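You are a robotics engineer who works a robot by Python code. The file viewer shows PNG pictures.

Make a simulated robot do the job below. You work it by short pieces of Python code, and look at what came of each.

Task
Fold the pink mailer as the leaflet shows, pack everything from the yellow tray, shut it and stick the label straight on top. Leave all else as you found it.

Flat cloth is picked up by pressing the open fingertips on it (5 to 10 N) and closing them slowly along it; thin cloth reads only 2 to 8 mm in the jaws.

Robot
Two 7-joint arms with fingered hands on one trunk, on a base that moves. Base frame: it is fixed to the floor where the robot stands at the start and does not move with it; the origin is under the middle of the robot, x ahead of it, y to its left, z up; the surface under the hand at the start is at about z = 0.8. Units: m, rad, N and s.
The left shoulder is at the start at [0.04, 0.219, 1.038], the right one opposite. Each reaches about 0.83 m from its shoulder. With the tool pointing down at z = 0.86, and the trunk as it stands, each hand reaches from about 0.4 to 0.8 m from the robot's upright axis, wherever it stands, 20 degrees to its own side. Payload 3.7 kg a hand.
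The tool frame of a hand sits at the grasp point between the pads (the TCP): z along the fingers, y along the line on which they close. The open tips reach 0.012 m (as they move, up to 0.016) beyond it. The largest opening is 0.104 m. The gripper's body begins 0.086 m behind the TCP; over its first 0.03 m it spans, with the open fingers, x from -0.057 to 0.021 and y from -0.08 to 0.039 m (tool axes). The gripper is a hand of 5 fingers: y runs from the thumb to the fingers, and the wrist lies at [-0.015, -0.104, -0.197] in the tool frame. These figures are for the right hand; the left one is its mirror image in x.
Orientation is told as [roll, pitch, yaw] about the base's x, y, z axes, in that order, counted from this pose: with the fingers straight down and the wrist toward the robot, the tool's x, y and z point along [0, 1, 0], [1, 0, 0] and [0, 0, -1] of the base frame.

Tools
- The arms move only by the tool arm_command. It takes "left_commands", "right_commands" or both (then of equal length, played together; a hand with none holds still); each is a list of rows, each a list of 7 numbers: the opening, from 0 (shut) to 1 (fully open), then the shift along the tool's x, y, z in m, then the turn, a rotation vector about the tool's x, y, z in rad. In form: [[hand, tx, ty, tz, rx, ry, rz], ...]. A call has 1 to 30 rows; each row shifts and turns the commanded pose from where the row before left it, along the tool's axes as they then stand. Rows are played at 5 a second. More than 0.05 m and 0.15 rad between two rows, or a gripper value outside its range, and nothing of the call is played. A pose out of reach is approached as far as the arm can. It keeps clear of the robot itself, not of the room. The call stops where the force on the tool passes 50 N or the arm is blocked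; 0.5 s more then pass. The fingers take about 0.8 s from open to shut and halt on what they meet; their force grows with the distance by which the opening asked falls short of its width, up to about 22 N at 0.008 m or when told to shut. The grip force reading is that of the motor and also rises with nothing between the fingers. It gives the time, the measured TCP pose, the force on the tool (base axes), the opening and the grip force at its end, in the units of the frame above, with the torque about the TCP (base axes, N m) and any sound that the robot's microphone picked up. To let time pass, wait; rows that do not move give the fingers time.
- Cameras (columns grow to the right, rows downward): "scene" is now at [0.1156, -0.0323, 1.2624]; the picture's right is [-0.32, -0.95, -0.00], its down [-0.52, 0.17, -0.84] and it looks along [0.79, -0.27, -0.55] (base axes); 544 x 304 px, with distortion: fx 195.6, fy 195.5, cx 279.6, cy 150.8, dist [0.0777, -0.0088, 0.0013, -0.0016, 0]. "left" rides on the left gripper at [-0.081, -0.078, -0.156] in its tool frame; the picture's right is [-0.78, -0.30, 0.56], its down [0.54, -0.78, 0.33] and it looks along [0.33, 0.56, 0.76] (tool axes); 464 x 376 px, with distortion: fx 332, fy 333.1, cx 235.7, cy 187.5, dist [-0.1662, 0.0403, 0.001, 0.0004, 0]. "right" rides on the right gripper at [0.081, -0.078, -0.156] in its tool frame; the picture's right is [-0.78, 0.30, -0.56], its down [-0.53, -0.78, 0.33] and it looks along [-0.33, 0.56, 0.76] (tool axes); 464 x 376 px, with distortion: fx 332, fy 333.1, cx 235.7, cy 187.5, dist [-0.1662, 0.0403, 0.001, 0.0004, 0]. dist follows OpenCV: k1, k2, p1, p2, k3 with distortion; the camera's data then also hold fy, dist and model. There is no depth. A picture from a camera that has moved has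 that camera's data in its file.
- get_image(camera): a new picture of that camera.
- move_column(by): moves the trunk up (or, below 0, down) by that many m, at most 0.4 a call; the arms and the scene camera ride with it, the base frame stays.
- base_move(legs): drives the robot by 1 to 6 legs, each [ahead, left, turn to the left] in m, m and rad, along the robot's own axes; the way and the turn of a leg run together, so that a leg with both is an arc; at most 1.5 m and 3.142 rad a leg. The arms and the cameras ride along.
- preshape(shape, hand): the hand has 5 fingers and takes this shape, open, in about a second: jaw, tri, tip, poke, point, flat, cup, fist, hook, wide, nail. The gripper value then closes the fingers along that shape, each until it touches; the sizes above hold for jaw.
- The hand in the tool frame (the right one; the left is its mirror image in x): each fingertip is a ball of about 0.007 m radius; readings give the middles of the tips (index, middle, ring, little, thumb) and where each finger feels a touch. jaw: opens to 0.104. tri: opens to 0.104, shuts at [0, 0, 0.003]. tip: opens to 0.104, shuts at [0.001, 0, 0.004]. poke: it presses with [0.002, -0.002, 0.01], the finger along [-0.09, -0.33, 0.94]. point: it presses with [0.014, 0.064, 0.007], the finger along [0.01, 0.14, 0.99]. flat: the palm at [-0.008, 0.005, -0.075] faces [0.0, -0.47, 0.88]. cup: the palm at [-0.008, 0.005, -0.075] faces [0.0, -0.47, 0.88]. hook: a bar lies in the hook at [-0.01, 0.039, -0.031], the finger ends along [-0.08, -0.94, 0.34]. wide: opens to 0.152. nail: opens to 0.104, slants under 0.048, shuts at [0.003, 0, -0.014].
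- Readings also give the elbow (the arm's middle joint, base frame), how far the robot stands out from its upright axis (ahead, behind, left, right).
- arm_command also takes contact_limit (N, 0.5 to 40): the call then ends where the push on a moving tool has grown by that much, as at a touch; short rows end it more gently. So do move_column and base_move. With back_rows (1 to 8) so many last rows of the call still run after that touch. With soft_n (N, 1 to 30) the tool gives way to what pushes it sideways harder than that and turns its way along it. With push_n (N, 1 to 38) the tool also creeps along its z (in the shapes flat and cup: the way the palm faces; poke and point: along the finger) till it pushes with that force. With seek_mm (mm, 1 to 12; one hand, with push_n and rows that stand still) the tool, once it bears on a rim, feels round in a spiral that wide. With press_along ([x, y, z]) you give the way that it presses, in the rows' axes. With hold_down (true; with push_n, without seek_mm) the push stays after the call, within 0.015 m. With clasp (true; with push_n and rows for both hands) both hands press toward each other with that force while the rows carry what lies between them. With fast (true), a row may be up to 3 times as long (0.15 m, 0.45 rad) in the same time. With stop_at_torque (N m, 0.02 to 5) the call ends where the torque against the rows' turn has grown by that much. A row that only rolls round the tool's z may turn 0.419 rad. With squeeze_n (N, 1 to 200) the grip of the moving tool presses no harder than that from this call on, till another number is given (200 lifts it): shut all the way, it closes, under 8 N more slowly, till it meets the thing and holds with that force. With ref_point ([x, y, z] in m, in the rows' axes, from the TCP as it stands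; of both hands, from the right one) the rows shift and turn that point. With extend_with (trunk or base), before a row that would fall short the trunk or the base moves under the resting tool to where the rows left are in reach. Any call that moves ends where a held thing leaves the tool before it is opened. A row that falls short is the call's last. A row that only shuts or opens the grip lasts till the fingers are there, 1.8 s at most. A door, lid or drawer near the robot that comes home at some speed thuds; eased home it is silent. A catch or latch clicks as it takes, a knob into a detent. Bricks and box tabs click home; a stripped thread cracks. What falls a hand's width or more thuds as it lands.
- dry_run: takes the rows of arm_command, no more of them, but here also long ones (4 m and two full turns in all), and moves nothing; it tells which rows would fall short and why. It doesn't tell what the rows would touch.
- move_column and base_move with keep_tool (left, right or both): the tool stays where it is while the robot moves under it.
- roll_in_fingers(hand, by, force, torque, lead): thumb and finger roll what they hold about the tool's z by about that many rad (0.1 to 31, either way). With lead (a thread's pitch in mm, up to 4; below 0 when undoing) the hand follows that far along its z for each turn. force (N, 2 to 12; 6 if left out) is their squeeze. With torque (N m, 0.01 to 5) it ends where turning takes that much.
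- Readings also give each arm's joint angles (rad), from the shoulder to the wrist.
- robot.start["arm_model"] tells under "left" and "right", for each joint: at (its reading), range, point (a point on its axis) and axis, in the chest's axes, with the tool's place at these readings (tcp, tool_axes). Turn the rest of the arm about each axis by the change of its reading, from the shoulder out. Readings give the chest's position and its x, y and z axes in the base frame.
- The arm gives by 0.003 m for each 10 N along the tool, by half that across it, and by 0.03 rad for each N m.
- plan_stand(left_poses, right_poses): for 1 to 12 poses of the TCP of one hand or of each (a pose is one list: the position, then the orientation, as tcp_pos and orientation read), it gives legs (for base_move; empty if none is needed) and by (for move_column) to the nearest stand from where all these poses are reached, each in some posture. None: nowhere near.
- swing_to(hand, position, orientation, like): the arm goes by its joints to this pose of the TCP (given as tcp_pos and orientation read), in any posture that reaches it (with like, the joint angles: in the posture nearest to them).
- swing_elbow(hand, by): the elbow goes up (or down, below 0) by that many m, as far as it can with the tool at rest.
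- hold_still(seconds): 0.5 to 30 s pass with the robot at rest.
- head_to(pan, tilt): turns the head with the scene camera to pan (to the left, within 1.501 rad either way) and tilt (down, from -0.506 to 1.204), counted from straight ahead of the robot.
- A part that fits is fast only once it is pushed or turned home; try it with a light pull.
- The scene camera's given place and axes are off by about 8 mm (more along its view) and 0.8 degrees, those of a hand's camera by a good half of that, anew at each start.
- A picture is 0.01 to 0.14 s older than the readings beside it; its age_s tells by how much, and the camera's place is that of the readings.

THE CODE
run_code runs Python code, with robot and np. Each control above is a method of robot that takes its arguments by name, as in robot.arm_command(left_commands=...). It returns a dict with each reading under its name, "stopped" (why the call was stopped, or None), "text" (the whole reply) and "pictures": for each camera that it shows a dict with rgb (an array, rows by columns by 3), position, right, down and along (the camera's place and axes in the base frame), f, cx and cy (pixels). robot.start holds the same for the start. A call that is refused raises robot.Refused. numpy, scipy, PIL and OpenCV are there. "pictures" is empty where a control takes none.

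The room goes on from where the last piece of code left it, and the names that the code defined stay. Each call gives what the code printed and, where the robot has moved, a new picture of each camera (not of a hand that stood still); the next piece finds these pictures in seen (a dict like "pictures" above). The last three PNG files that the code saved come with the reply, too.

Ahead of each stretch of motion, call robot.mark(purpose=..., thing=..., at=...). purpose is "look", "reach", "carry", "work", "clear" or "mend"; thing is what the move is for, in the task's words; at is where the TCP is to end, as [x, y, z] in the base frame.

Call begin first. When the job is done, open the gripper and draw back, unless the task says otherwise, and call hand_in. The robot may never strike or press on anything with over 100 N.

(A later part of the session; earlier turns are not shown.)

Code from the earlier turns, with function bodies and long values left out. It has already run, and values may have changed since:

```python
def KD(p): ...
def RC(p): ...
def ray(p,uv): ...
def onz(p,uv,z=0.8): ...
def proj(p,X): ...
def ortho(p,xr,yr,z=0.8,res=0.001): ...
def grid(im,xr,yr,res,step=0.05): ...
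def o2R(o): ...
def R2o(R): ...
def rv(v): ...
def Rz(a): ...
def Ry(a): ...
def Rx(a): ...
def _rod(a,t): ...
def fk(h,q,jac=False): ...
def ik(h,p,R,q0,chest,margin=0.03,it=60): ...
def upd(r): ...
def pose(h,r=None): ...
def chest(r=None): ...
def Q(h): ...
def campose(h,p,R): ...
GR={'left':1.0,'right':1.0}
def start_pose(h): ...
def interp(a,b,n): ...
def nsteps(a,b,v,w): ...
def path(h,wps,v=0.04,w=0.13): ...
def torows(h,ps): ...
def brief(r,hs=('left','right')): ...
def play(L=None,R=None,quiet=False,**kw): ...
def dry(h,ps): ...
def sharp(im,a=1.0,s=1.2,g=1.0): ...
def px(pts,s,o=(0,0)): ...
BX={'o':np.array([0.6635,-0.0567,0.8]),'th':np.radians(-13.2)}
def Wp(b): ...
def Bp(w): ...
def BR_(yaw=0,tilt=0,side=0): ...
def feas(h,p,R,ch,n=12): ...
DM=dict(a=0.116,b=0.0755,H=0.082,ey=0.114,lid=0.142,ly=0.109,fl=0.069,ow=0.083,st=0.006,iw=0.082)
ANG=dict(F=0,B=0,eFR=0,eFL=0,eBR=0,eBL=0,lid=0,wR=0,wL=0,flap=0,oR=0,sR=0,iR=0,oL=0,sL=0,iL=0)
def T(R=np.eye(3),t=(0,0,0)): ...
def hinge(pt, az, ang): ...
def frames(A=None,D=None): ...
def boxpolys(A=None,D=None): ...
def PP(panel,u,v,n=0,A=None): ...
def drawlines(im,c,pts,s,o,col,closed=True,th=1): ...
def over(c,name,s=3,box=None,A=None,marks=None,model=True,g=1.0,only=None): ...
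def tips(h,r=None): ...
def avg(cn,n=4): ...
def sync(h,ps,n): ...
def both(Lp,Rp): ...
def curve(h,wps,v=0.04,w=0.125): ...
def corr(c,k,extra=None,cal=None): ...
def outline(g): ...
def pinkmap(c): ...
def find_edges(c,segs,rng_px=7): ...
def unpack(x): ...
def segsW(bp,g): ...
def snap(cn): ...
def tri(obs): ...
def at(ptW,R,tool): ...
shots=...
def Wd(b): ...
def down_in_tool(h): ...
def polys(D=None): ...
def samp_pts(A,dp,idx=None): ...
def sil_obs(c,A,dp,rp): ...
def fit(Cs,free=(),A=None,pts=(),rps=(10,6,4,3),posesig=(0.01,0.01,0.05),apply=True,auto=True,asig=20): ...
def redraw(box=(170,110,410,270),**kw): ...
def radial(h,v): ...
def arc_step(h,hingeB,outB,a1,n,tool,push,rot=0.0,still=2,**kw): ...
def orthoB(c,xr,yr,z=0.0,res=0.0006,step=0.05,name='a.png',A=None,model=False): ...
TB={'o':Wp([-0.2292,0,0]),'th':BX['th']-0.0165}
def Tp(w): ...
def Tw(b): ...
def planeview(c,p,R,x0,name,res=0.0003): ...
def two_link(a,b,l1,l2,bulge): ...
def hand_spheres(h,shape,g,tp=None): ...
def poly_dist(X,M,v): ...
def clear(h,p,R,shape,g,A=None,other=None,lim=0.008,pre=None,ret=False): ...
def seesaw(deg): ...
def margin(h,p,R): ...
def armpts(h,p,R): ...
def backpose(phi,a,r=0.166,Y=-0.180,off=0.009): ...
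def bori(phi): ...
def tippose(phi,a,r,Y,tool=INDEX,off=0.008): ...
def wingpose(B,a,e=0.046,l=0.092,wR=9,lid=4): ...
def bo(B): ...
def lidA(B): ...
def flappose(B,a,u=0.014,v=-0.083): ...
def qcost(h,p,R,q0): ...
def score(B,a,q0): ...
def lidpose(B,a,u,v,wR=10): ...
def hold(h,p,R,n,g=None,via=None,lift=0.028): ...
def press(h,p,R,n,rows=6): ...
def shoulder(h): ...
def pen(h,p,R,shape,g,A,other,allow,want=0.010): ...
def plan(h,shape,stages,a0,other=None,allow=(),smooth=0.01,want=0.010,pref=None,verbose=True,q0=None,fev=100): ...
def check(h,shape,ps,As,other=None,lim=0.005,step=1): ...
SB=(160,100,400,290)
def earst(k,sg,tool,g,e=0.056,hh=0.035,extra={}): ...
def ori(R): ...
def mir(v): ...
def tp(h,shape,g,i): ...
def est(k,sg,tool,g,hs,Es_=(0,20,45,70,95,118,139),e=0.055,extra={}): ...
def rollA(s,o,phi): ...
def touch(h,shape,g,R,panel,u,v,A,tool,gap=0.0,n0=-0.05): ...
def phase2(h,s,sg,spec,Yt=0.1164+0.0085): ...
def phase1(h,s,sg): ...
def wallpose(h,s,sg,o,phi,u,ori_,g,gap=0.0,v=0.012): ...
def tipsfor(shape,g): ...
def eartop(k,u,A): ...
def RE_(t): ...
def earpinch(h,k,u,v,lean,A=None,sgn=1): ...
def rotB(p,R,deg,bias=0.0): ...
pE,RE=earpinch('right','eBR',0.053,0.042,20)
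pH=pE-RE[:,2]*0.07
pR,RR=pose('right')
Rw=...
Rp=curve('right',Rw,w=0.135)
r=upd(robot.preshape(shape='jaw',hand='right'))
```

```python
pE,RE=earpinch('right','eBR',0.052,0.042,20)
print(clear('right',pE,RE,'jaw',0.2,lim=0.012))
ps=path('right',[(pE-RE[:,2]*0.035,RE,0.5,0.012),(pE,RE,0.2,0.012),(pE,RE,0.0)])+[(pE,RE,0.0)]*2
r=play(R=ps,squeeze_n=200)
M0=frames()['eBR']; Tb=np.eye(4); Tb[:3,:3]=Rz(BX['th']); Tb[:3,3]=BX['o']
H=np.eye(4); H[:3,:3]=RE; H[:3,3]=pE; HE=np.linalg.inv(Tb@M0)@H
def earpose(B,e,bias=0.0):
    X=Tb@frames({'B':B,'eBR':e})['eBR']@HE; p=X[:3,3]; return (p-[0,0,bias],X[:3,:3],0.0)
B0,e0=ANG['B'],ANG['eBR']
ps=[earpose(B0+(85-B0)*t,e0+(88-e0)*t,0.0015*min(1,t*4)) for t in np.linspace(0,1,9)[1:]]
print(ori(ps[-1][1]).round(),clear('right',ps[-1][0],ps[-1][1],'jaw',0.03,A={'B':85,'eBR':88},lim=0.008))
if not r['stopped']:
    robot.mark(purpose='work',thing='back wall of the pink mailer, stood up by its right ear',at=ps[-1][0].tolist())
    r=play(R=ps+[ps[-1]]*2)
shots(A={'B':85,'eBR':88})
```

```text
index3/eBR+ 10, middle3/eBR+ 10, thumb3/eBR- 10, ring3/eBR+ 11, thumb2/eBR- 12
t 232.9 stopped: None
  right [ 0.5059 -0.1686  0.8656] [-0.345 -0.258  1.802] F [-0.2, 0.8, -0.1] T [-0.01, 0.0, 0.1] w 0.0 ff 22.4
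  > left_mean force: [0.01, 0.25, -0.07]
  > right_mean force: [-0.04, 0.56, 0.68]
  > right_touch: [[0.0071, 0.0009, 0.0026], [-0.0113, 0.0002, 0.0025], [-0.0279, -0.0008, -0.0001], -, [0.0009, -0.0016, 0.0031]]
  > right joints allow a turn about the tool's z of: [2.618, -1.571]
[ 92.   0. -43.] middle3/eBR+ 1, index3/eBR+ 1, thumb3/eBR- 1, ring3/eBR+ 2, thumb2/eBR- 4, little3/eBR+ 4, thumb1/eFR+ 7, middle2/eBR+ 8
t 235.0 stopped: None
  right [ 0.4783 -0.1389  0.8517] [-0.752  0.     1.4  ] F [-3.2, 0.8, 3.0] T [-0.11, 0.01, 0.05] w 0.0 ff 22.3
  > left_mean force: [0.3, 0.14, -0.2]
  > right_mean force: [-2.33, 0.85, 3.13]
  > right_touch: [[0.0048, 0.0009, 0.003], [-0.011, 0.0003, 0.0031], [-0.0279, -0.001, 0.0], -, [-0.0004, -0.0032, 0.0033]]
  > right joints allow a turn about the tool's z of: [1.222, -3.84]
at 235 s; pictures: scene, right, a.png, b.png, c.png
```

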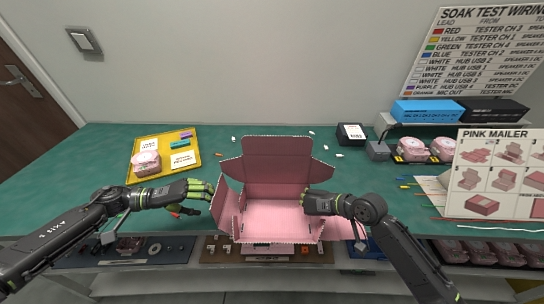

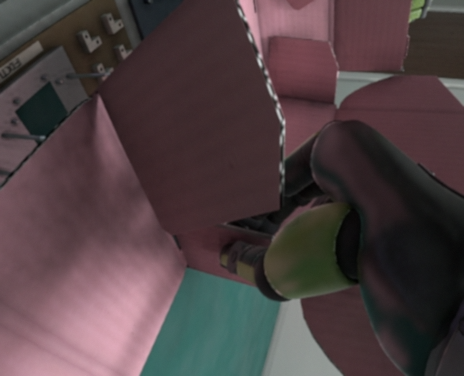

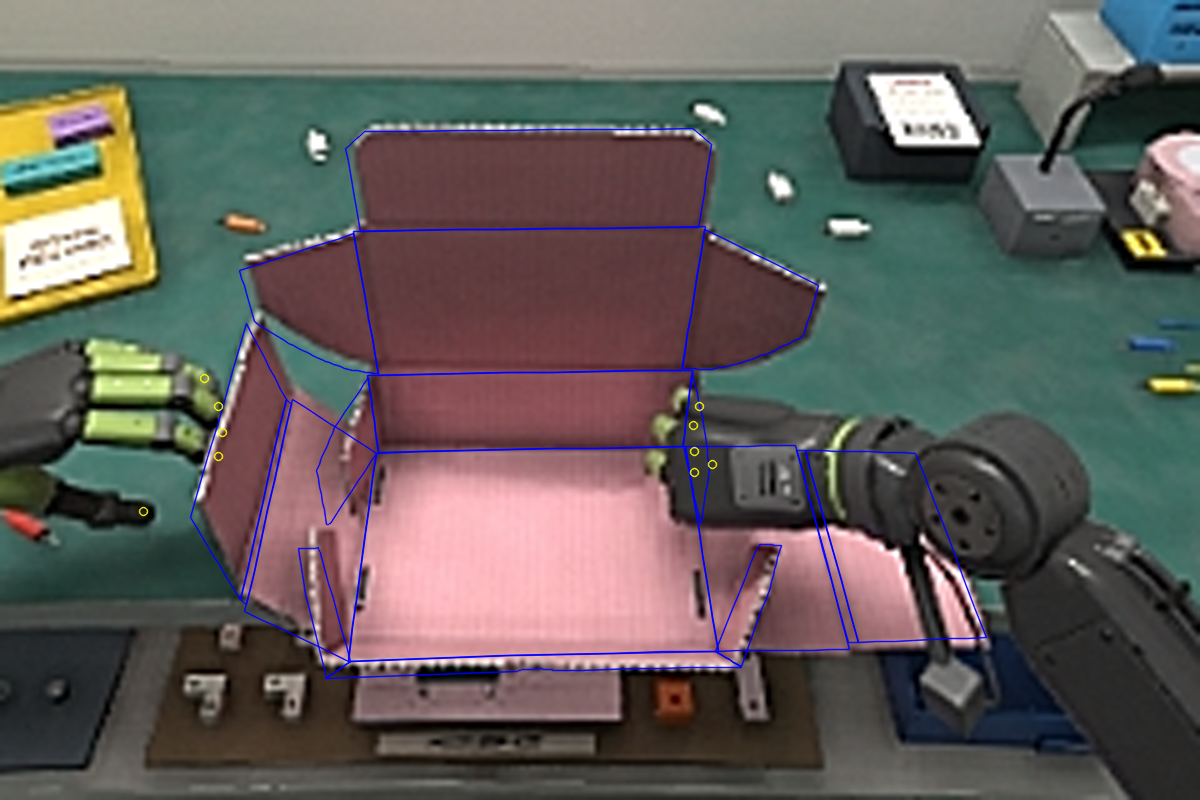

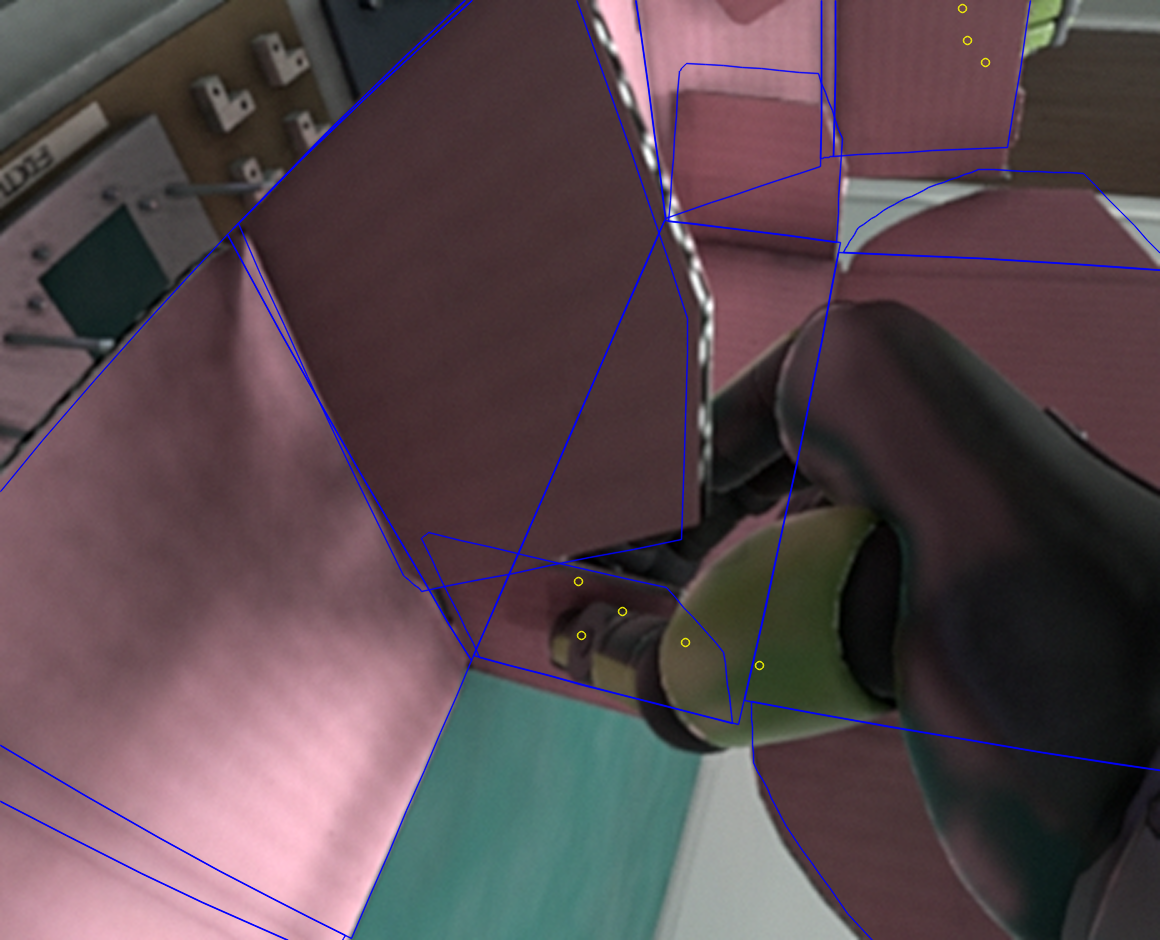

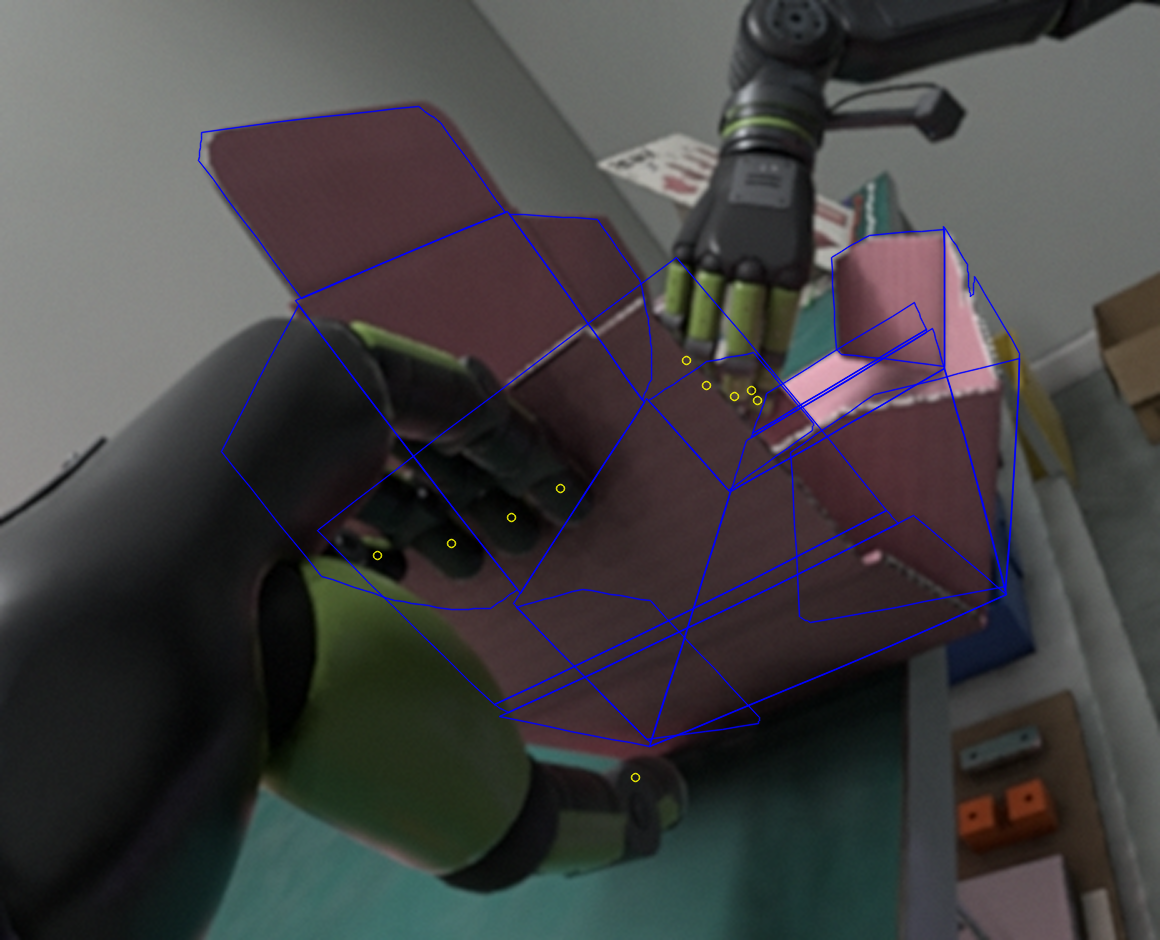

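```python
ANG.update(B=85,eBR=88,eBL=80)
BX['th']-=np.radians(2.0); BX['o']=BX['o']+Wd([0.004,0,0])
A=fit(list(C.values()),['B','lid','eBL','F','eFR','eFL','oL','iL'],posesig=(0.005,0.005,0.03),asig=6,apply=True)
redraw(box=SB)
pR,RR=pose('right')
for f in (60,68,76,82,88): print(f,clear('right',pR,RR,'jaw',0.03,A={'F':f},lim=0.010))
```

```text
n [21, 26, 44] rms 0.88 shift(box axes) [0.0011 0.0008] turn -0.14 {'B': (np.float64(83.9), np.float64(1.3)), 'lid': (np.float64(11.1), np.float64(1.9)), 'eBL': (np.float64(80.0), np.float64(5.9)), 'F': (np.float64(59.9), np.float64(0.5)), 'eFR': (np.float64(62.1), np.float64(5.7)), 'eFL': (np.float64(70.0), np.float64(6.0)), 'oL': (np.float64(51.8), np.float64(1.3)), 'iL': (np.float64(18.0), np.float64(2.5))}
60 index3/eBR+ 1, thumb3/eBR- 1, middle3/eBR+ 1, ring3/eBR+ 3, thumb2/eBR- 4, little3/eBR+ 6, thumb1/eFR+ 8, middle2/eBR+ 8
68 index3/eBR+ 1, thumb3/eBR- 1, middle3/eBR+ 1, ring3/eBR+ 3, thumb1/eFR+ 4, thumb2/eBR- 4, little3/eBR+ 6, middle2/eBR+ 8
76 index3/eBR+ 1, thumb3/eBR- 1, middle3/eBR+ 1, thumb1/eFR+ 1, ring3/eBR+ 3, thumb2/eBR- 4, little3/eBR+ 6, middle2/eBR+ 8, thumb2/eFR+ 9
82 index3/eBR+ 1, thumb3/eBR- 1, middle3/eBR+ 1, ring3/eBR+ 3, thumb1/eFR+ 3, thumb2/eBR- 4, little3/eBR+ 6, thumb2/eFR+ 7, thumb1/eFR- 7, middle2/eBR+ 8
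88 index3/eBR+ 1, thumb3/eBR- 1, middle3/eBR+ 1, ring3/eBR+ 3, thumb2/eBR- 4, thumb1/eFR- 6, little3/eBR+ 6, thumb2/eFR+ 7, middle2/eBR+ 8
at 235 s; pictures: a.png, b.png, c.png
```

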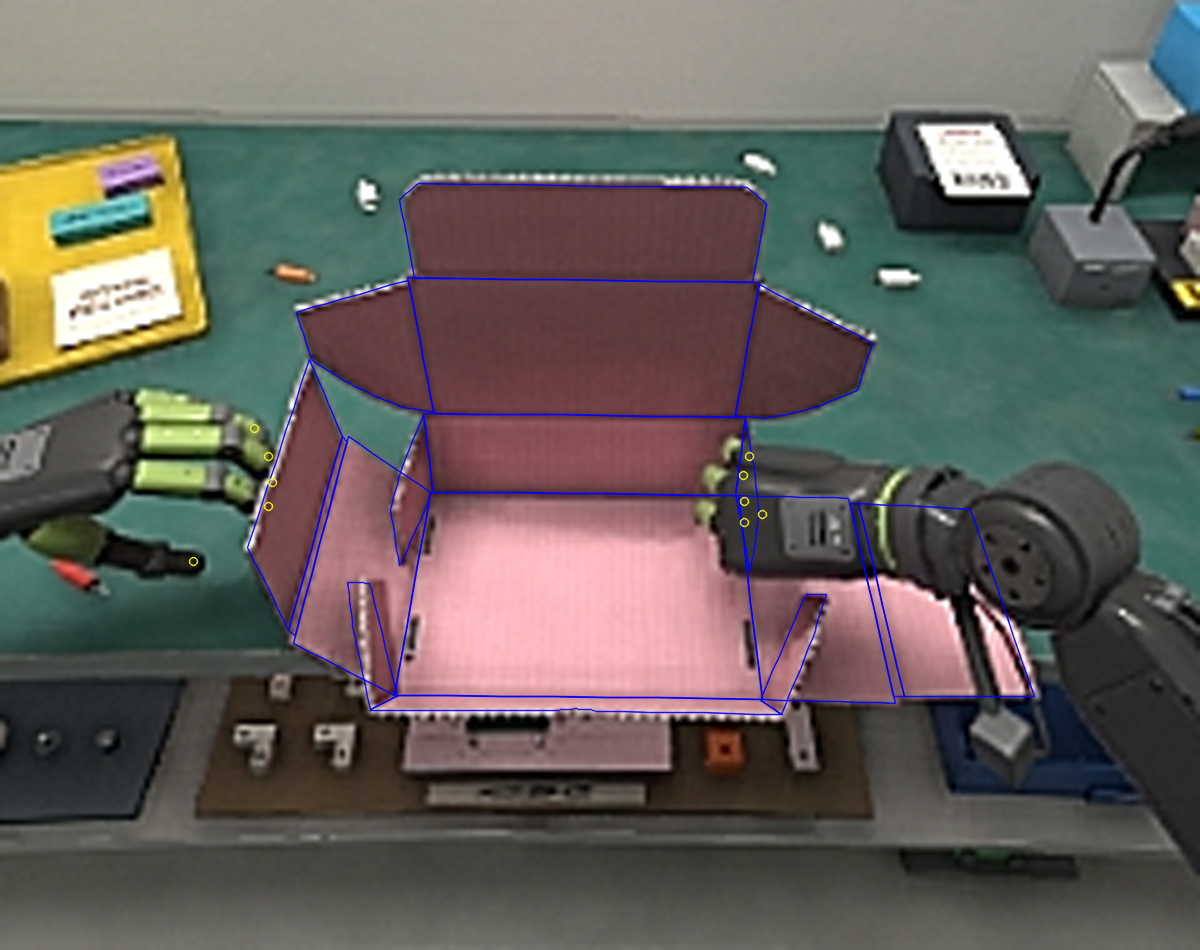

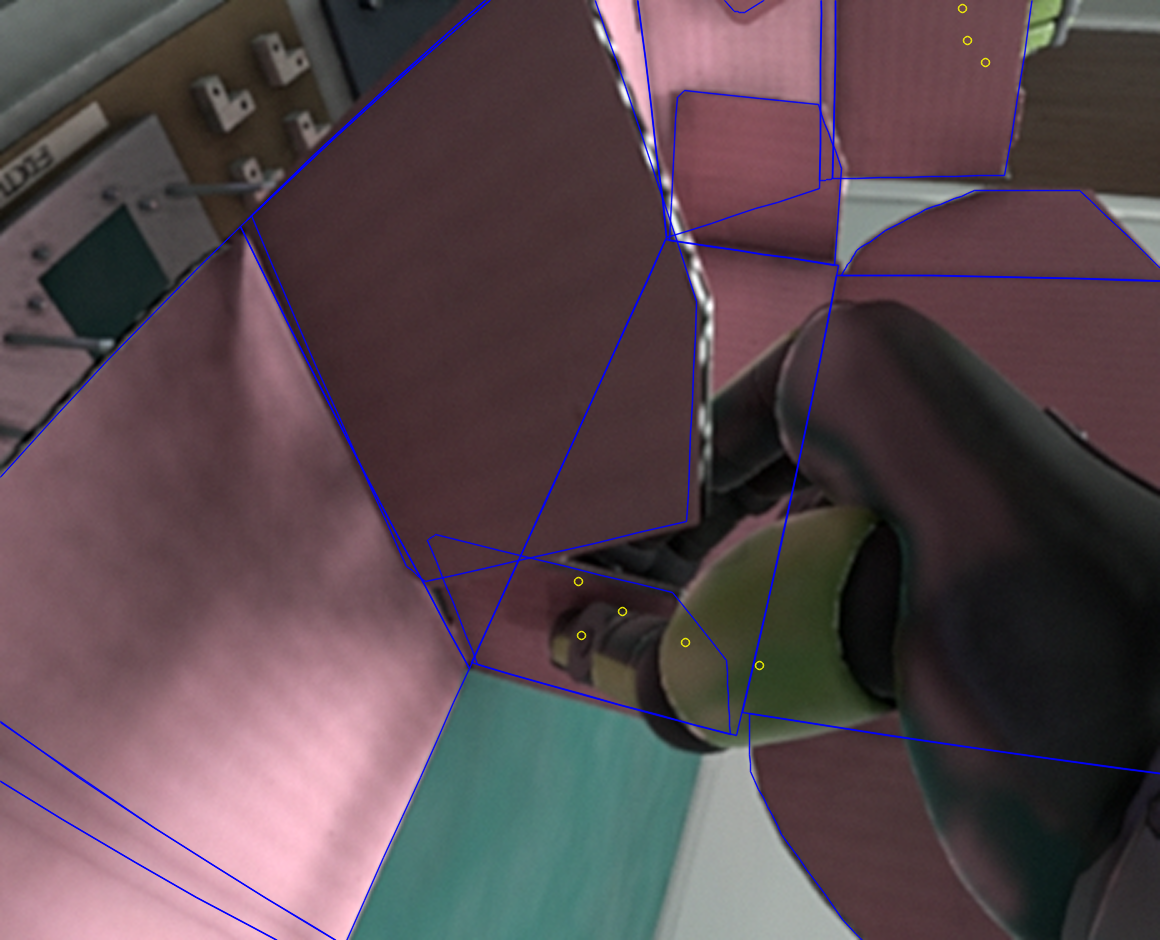

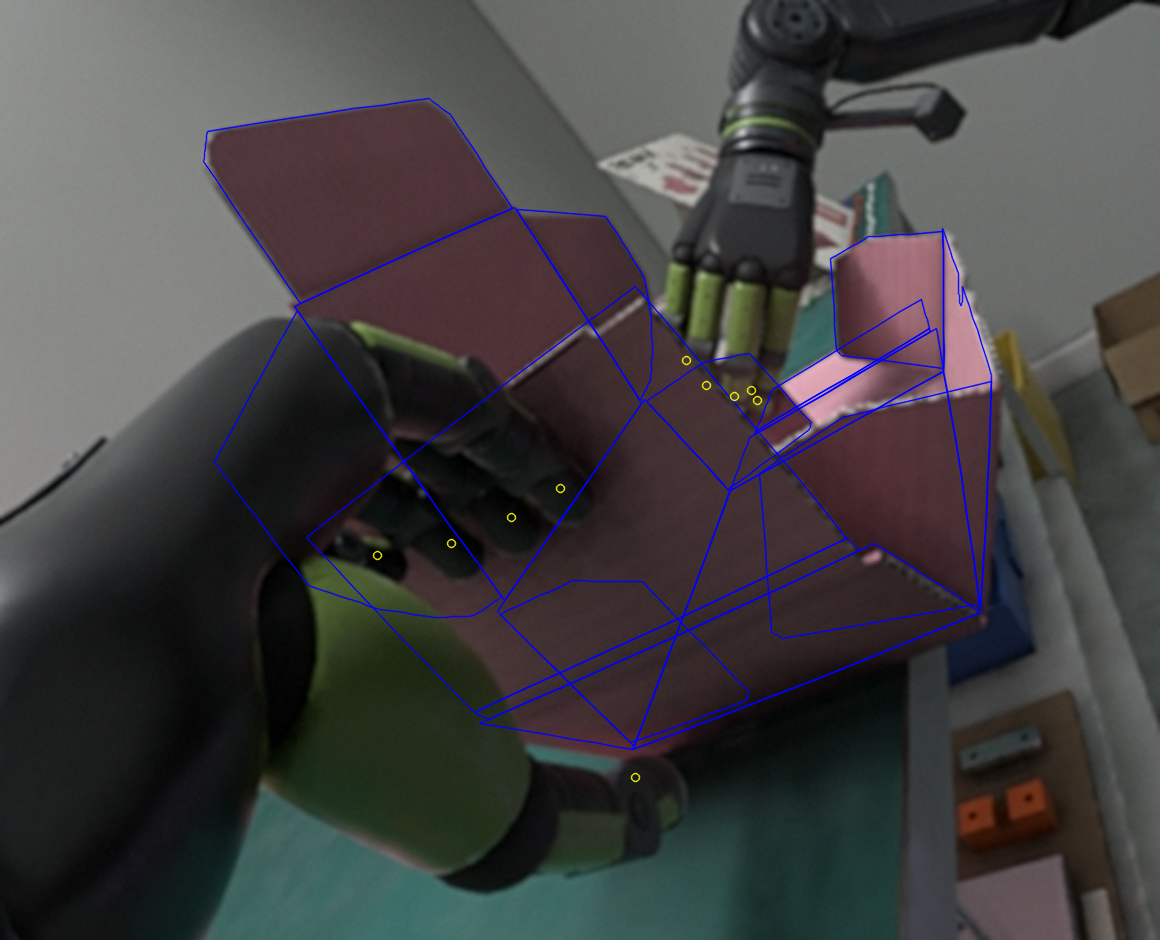

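```python
ANG['eFL']=76
OR=(*pose('right'),'jaw',0.03); g=0.57; RF=BR_(-48,60,0); ML=tp('left','jaw',g,2)
print(Bp(PP('F',0.06,0.05,0)))
wF=[]
for f in (60,68,76,82,88):
    p,n,w=touch('left','jaw',g,RF,'F',0.066,-0.055,{'F':f},ML,n0=-0.04); wF.append((p,RF,g)); print(f,Bp(p).round(3),round(n,4),w,clear('left',p,RF,'jaw',g,A={'F':f},other=OR,lim=0.012))
pL,RL=pose('left'); print(Bp(pL),ori(RL))
Lw=[(Wp([-0.06,0.228,0.10]),BR_(-72,47,0),g),(Wp([-0.135,0.2,0.075]),BR_(-58,55,0),g),(wF[0][0]+Wd([-0.02,0.02,0.004]),RF,g),(wF[0][0]+Wd([-0.005,0,0]),RF,g)]
Lp=curve('left',Lw,v=0.035)
print(len(Lp),[(i,s) for i,q in enumerate(Lp) for s in [clear('left',q[0],q[1],'jaw',g,lim=0.008)] if s])
d=dry('left',Lp+wF)
```

```text
[-0.106  -0.05    0.0529]
60 [-0.157  0.051  0.017] -0.017 little3 little3/F- -0, little2/F- 0, ring2/F- 7, ring3/F- 8
68 [-0.147  0.051  0.024] -0.0145 little3 little3/F- -0, little2/F- 2, ring3/F- 7, ring2/F- 7
76 [-0.137  0.051  0.03 ] -0.012 little3 little3/F- -0, little2/F- 3, ring3/F- 4, ring2/F- 7
82 [-0.129  0.051  0.032] -0.011 little3 little3/F- -0, ring3/F- 3, little2/F- 4, ring2/F- 7
88 [-0.121  0.051  0.034] -0.01 little3 little3/F- -0, ring3/F- 2, little2/F- 6, ring2/F- 8
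[-0.0235  0.2144  0.104 ] [-78.1994  43.3156   0.1719]
9 [(8, 'little3/F- 4, little2/F- 5')]
left every row is in reach
left fingertips at the last pose, as now bent (base frame): [[0.38, 0.037, 0.865], [0.396, 0.045, 0.866], [0.409, 0.055, 0.868], [0.418, 0.071, 0.876], [0.368, 0.073, 0.802]]
at 235 s; pictures: scene
```

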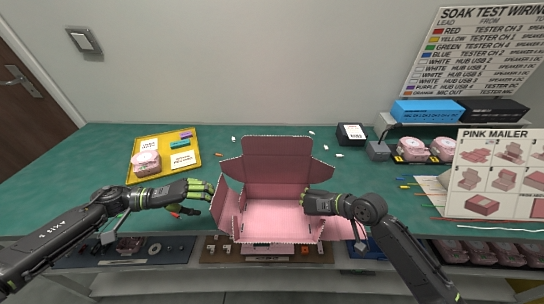

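```python
wF=[(touch('left','jaw',g,RF,'F',0.060,-0.05,{'F':f},ML,n0=-0.04)[0],RF,g) for f in (60,68,76,82,87)]
Lw=[(Wp([-0.06,0.228,0.10]),BR_(-72,47,0),g),(Wp([-0.135,0.2,0.075]),BR_(-58,55,0),g),(wF[0][0]+Wd([-0.022,0.02,0.004]),RF,g),(wF[0][0]+Wd([-0.006,0,0]),RF,g)]
robot.mark(purpose='mend',thing='front wall of the pink mailer, pushed upright again',at=wF[-1][0].tolist())
r=play(L=curve('left',Lw,v=0.035),quiet=True)
r=play(L=curve('left',wF,v=0.006),contact_limit=3.5)
shots(A={'F':87})
```

```text
t 240.2 stopped: None
  left [0.3762 0.0536 0.8297] [ 0.003 -1.047 -1.079] F [0.1, -0.9, -0.3] T [-0.05, 0.01, 0.0] w 0.0592 ff 0.1
  > right_touch: [[0.0019, 0.0024, 0.0031], [-0.0085, 0.0004, 0.0028], [-0.026, -0.0007, -0.0011], -, [-0.0011, -0.0018, 0.0028]]
  > left joints allow a turn about the tool's z of: [3.491, -1.222]
at 240 s; pictures: scene, left, a.png, b.png, c.png
```

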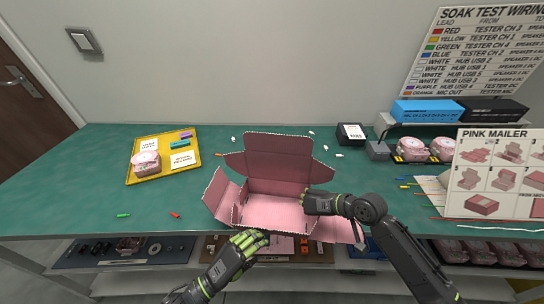

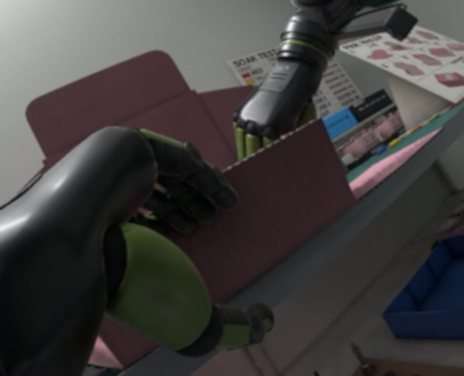

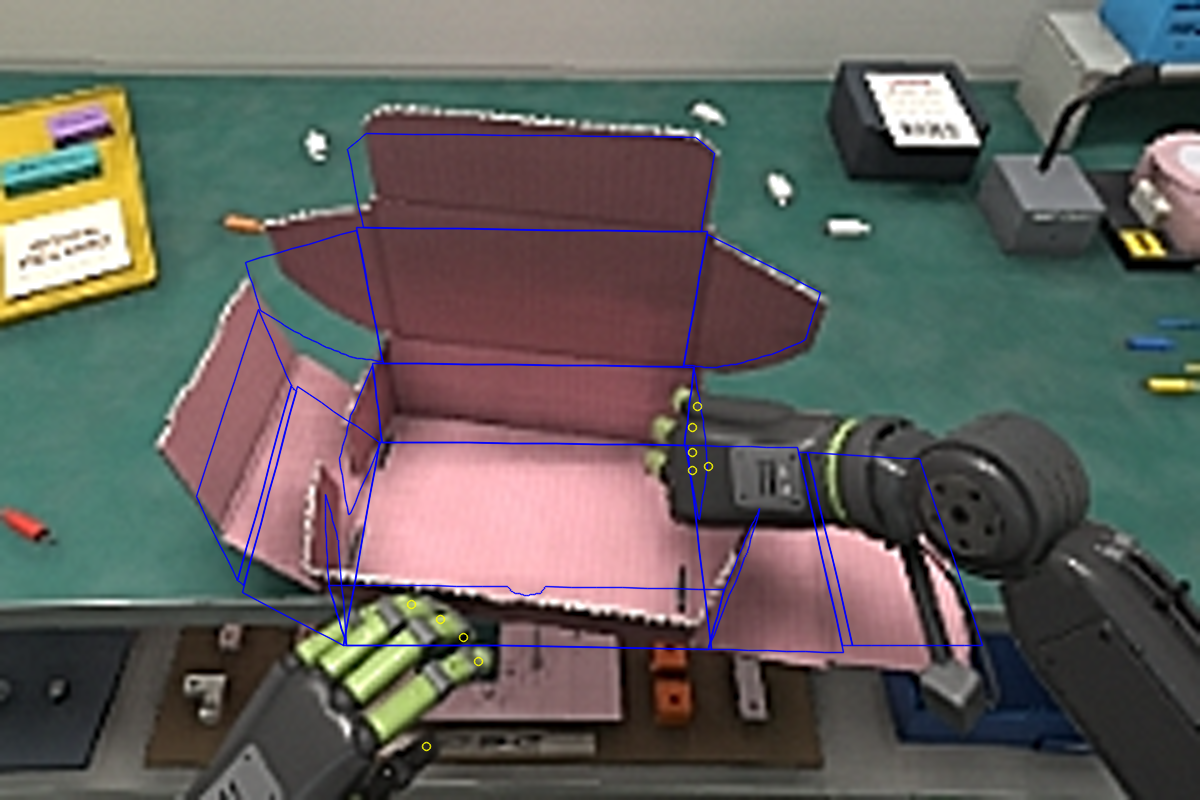

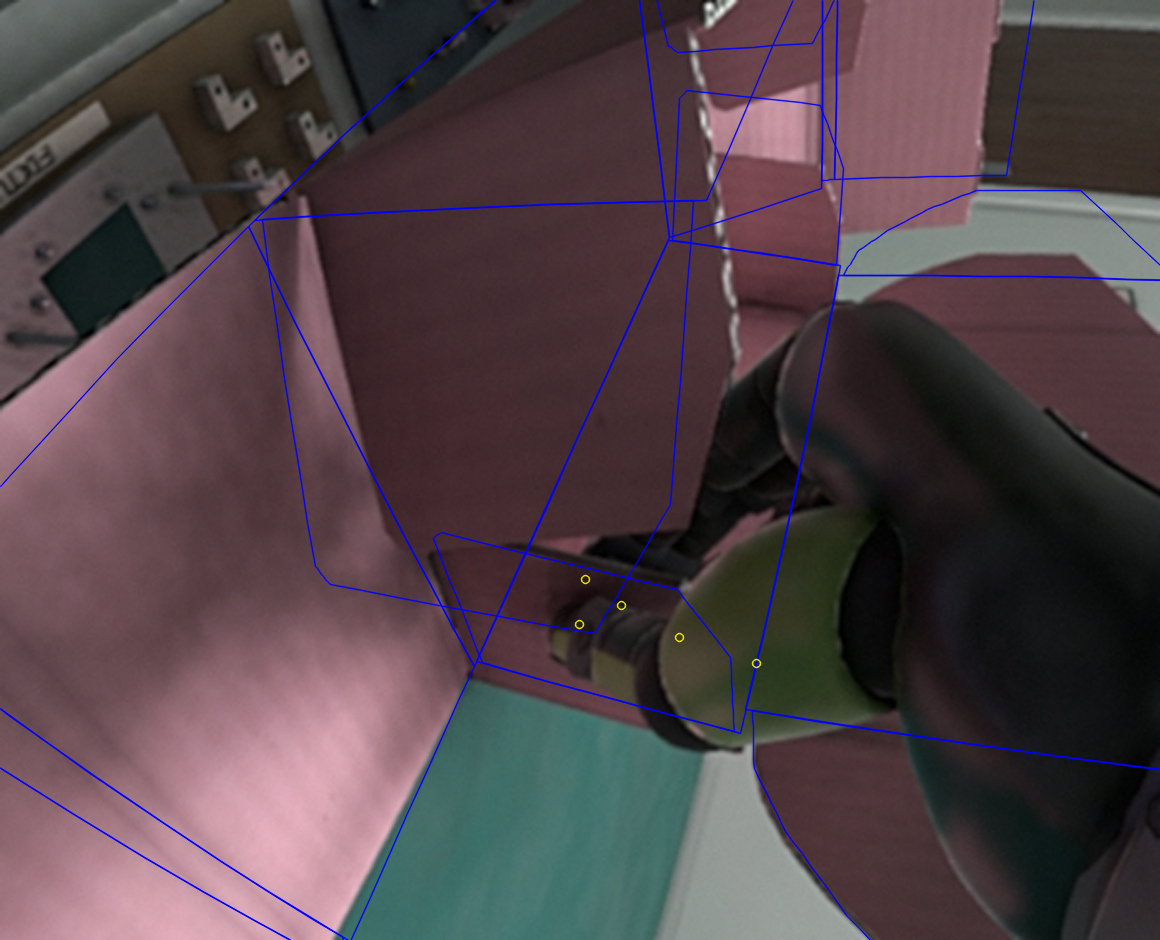

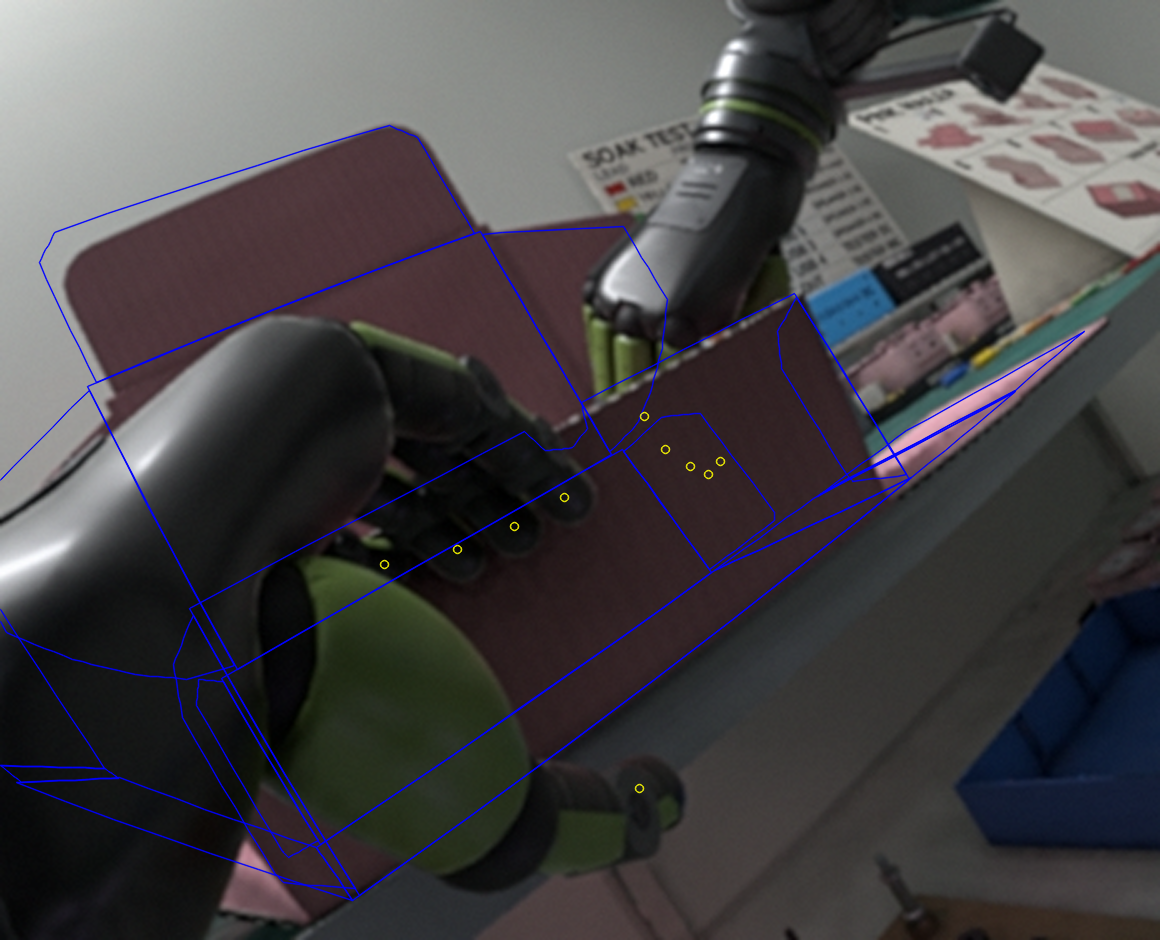

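```python
piv=Wp([0.076,-0.1145,0]); dth=np.radians(-7.5)
BX['o']=piv+Rz(dth)@(BX['o']-piv); BX['th']+=dth
ANG.update(F=74,oL=42,sL=11,iL=11,eBR=96,eBL=78,eFL=72)
A=fit(list(C.values()),['B','lid','F','eFR','oL','iL'],posesig=(0.005,0.005,0.03),asig=6,apply=True)
redraw(box=SB)
print(np.degrees(BX['th']-TB['th']),Tp(BX['o']))
```

```text
n [45, 26, 48] rms 1.00 shift(box axes) [ 0.0012 -0.0049] turn 0.61 {'B': (np.float64(86.6), np.float64(1.1)), 'lid': (np.float64(8.4), np.float64(1.6)), 'F': (np.float64(66.6), np.float64(1.2)), 'eFR': (np.float64(62.1), np.float64(6.0)), 'oL': (np.float64(44.2), np.float64(1.2)), 'iL': (np.float64(16.4), np.float64(2.2))}
-7.346969155646566 [0.061  0.0041 0.    ]
at 240 s; pictures: a.png, b.png, c.png
```

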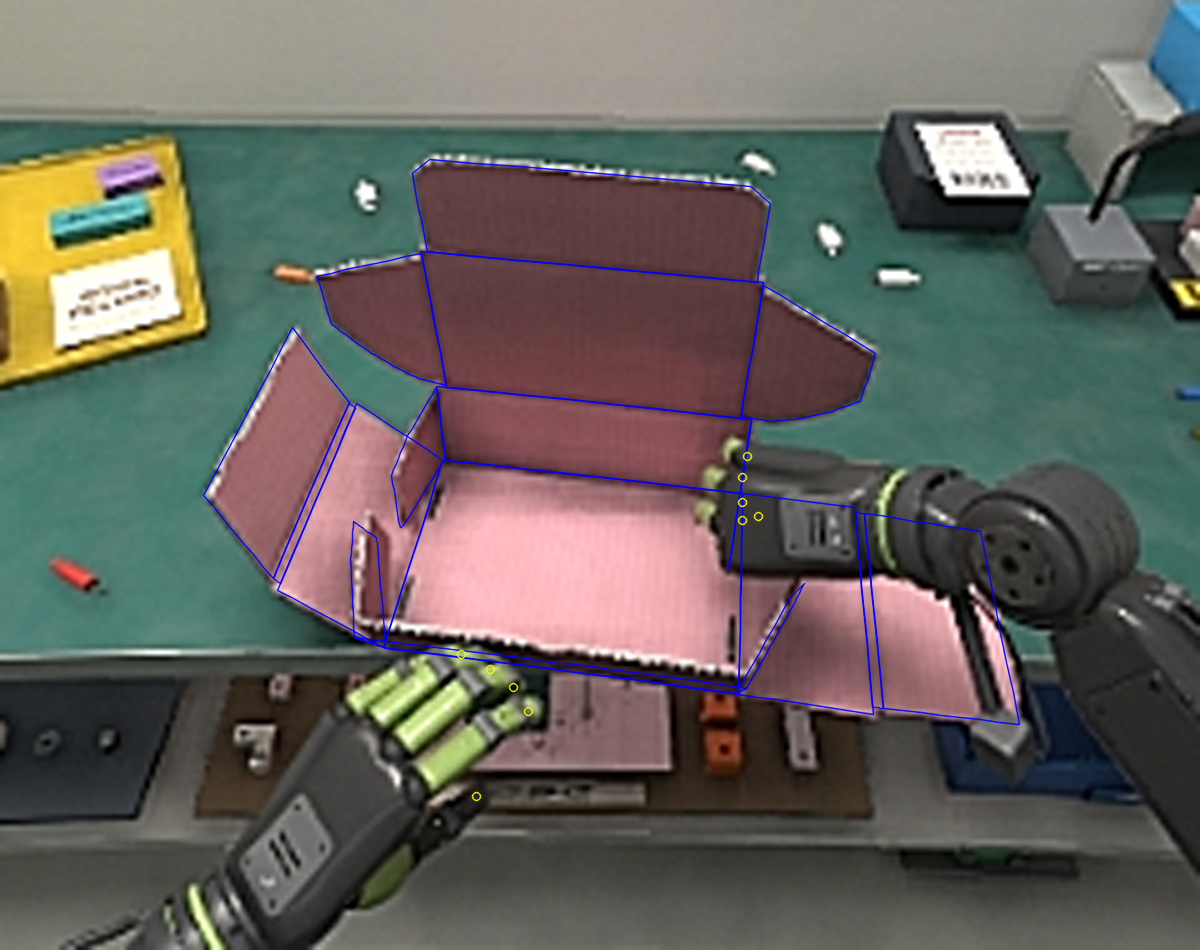

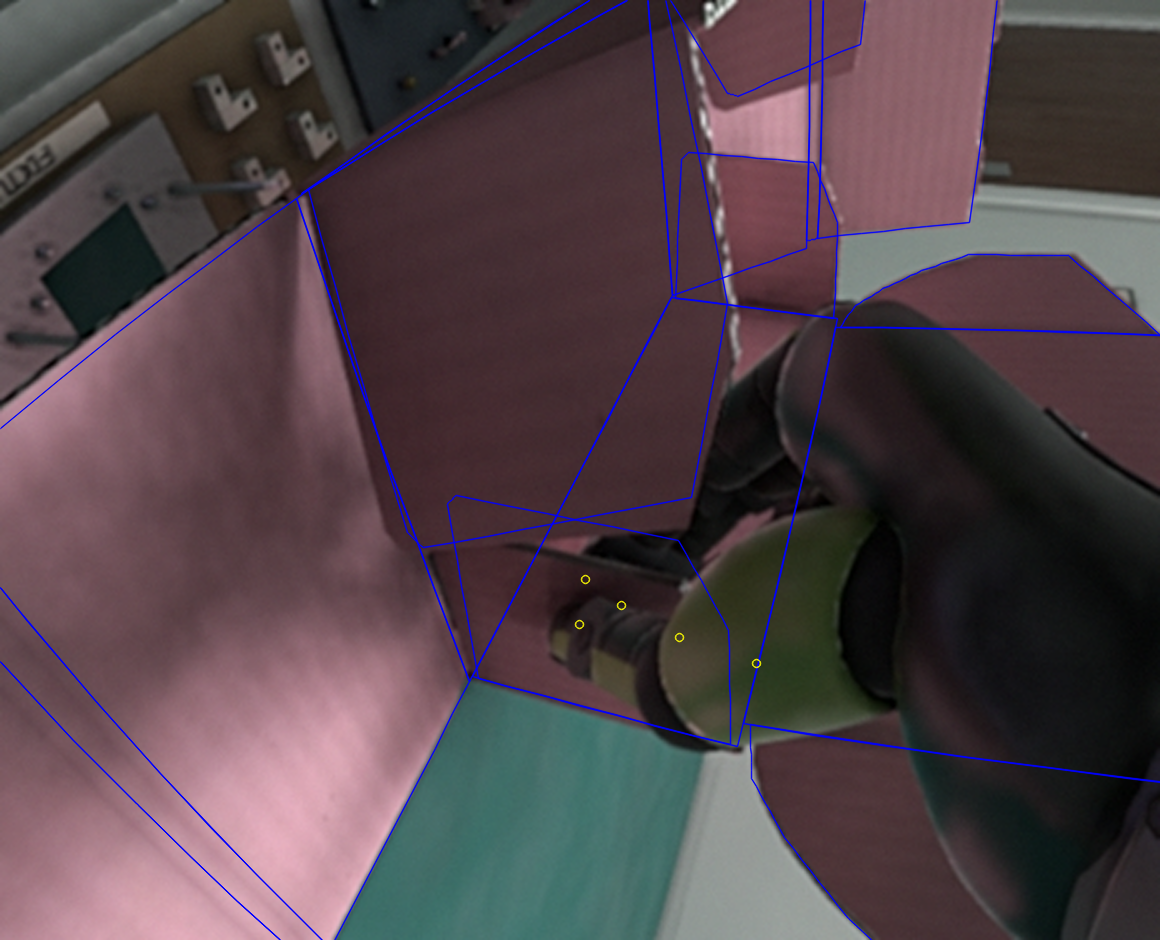

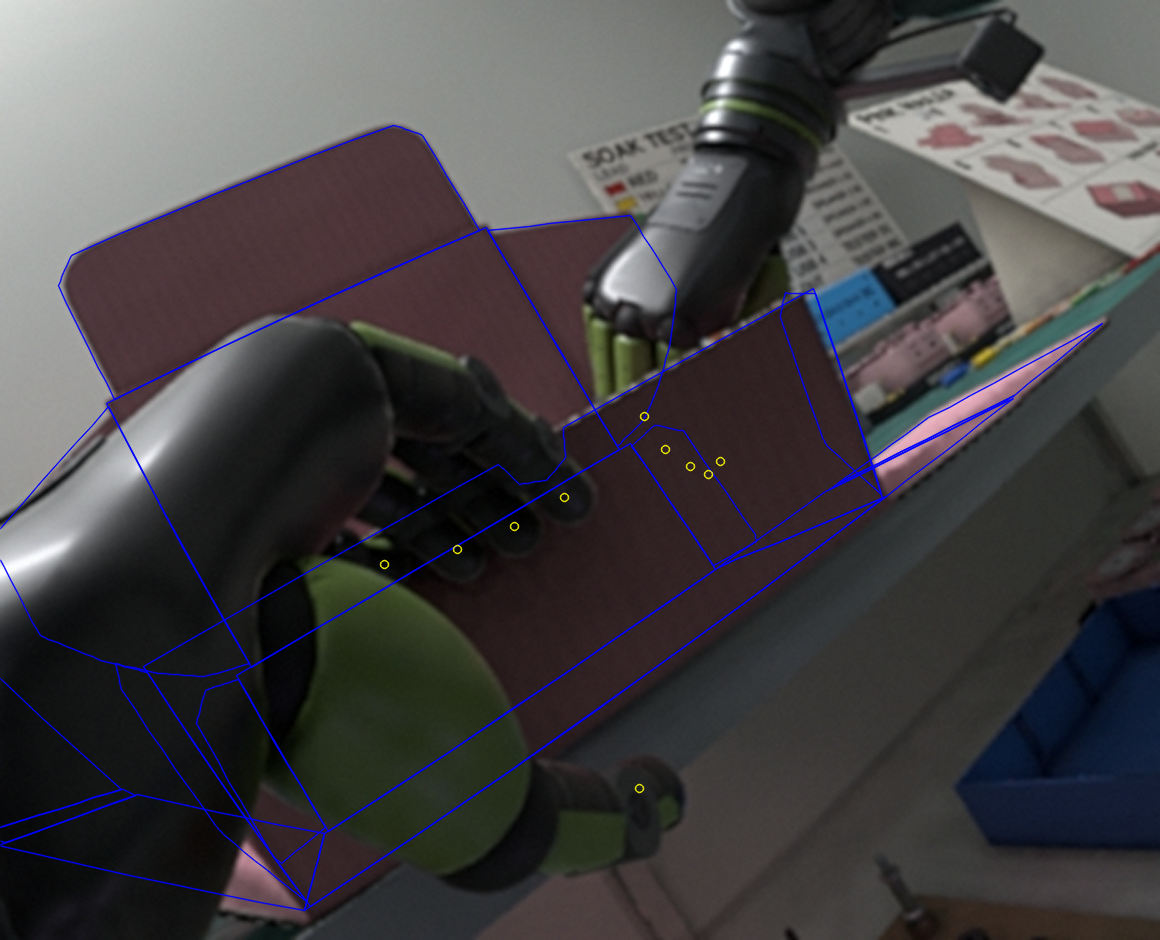

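```python
ANG.update(F=74,eBR=91,eFL=76)
OR=(*pose('right'),'jaw',0.03)
def rollA(s,o,phi):
    A={'o'+s:o,'s'+s:phi/2,'i'+s:phi/2}
    for k in('eF'+s,'eB'+s): A[k]=max(ANG[k],90-(90-o)*1.1)
    return A
def wallpose2(h,s,sg,o,phi,u,ori_,g=None,dT=0.0,v=0.012,uth=None):
    A=rollA(s,o,phi); R=BR_(-sg*ori_[0],ori_[1],sg*ori_[2]); gg=0.55 if g is None else g; M=frames(A)['o'+s]
    for it in range(5):
        p,n,w=touch(h,'jaw',gg,R,'i'+s,u,sg*v,A,tp(h,'jaw',gg,0),n0=-0.02)
        th=np.linalg.inv(M)@np.r_[Bp(p+R@tp(h,'jaw',gg,4)),1]
        if g is not None: break
        gg=float(np.clip(gg+(th[2]+0.0085+dT)/0.104/abs((Rz(BX['th'])@M[:3,2])@R[:,1]),0,1))
    return (p,R,gg,A,th[:3])
SP=[(44,27,.06,(78,45,5),.6),(58,32,.06,(81,44,5),.6),(72,42,.06,(83,42,5),.6),(82,55,.06,(85,39,5),.62),(83,70,.06,(86,35,5),.64),(81,86,.06,(87,31,5),None,.003),(80,102,.059,(88,27,5),None,.001),(82,120,.058,(89,20,5),None,0),(85,140,.057,(90,13,4),None,0),(88,158,.056,(90,6,3),None,0)]
W=[wallpose2('left','L',1,*a) for a in SP]
for (p,R,g,A,th) in W: print(A['oL'],A['sL']*2,Bp(p).round(3),'g %.2f'%g,'thumb',th.round(3),margin('left',p,R),clear('left',p,R,'jaw',g,A=A,other=OR,lim=0.009))
pL,RL=pose('left'); print(Bp(pL),ori(RL))
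Lw=[(pL+Wd([-0.02,0.03,0.005]),RL,.57),(Wp([-0.14,0.2,0.07]),BR_(-55,54,2),.58),(Wp([-0.06,0.255,0.092]),BR_(-72,47,4),.6),(W[0][0]+Wd([-0.004,0.008,0]),W[0][1],.6)]
Lp=curve('left',Lw,v=0.035)
print(len(Lp),[(i,s) for i,q in enumerate(Lp) for s in [clear('left',q[0],q[1],'jaw',q[2],lim=0.008)] if s])
d=dry('left',Lp+[w[:3] for w in W])
```

```text
44 27.0 [-0.013  0.237  0.094] g 0.60 thumb [ 0.15   0.018 -0.056] 0.51 index2/iL- -0, index3/iL- 0, middle3/iL- 4, middle2/iL- 6, ring3/iL- 9, ring2/iL- 9
58 32.0 [-0.011  0.201  0.114] g 0.60 thumb [ 0.13   0.015 -0.049] 0.57 index3/iL- -0, middle3/iL- 3, index2/iL- 5, ring3/iL- 9
72 42.0 [-0.01   0.156  0.122] g 0.60 thumb [ 0.109  0.013 -0.035] 0.63 index3/iL- -0, middle3/iL- 2, ring3/iL- 9
82 55.0 [-0.009  0.12   0.115] g 0.62 thumb [ 0.09   0.012 -0.021] 0.70 index3/iL- -0, middle3/iL- 1, ring3/iL- 8
83 70.0 [-0.009  0.109  0.104] g 0.64 thumb [ 0.079  0.011 -0.015] 0.74 index3/iL- -0, middle3/iL- 1, thumb3/oL- 7, ring3/iL- 7, thumb3/sL- 8
81 86.0 [-0.008  0.105  0.093] g 0.63 thumb [ 0.071  0.01  -0.011] 0.78 index3/iL- -0, middle3/iL- 0, thumb3/oL- 3, ring3/iL- 6, thumb3/sL- 7
80 102.0 [-0.008  0.103  0.08 ] g 0.59 thumb [ 0.062  0.009 -0.01 ] 0.79 index3/iL- -0, middle3/iL- 0, thumb3/oL- 1, ring3/iL- 6, thumb2/oL- 6, thumb3/eFL- 6, thumb2/sL- 6, thumb3/sL- 8
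82 120.0 [-0.007  0.1    0.065] g 0.52 thumb [ 0.051  0.007 -0.009] 0.87 index3/iL- -0, middle3/iL- -0, thumb3/oL- 0, thumb3/eFL- 4, thumb2/oL- 4, ring3/iL- 5, thumb2/sL- 7, thumb2/sL+ 8
85 140.0 [-0.006  0.101  0.049] g 0.41 thumb [ 0.04   0.006 -0.008] 0.85 index3/iL- -0, middle3/iL- -0, thumb3/oL- 0, thumb3/eFL- 2, thumb2/oL- 3, ring3/iL- 4, thumb3/eBL- 7, thumb2/eFL- 8
88 158.0 [-0.006  0.105  0.039] g 0.27 thumb [ 0.034  0.006 -0.009] 0.83 middle3/iL- -0, index3/iL- -0, thumb3/oL- 0, ring3/iL- 2, thumb3/eFL- 2, thumb2/oL- 3, thumb2/eFL- 7, thumb3/eBL- 8, little3/iL- 8
[-0.1412  0.0255  0.0278] [-41.0533  59.9887   0.1719]
10 []
left every row is in reach
left fingertips at the last pose, as now bent (base frame): [[0.511, 0.046, 0.841], [0.527, 0.039, 0.842], [0.541, 0.033, 0.847], [0.555, 0.028, 0.86], [0.543, 0.112, 0.834]]
at 240 s; pictures: scene
```

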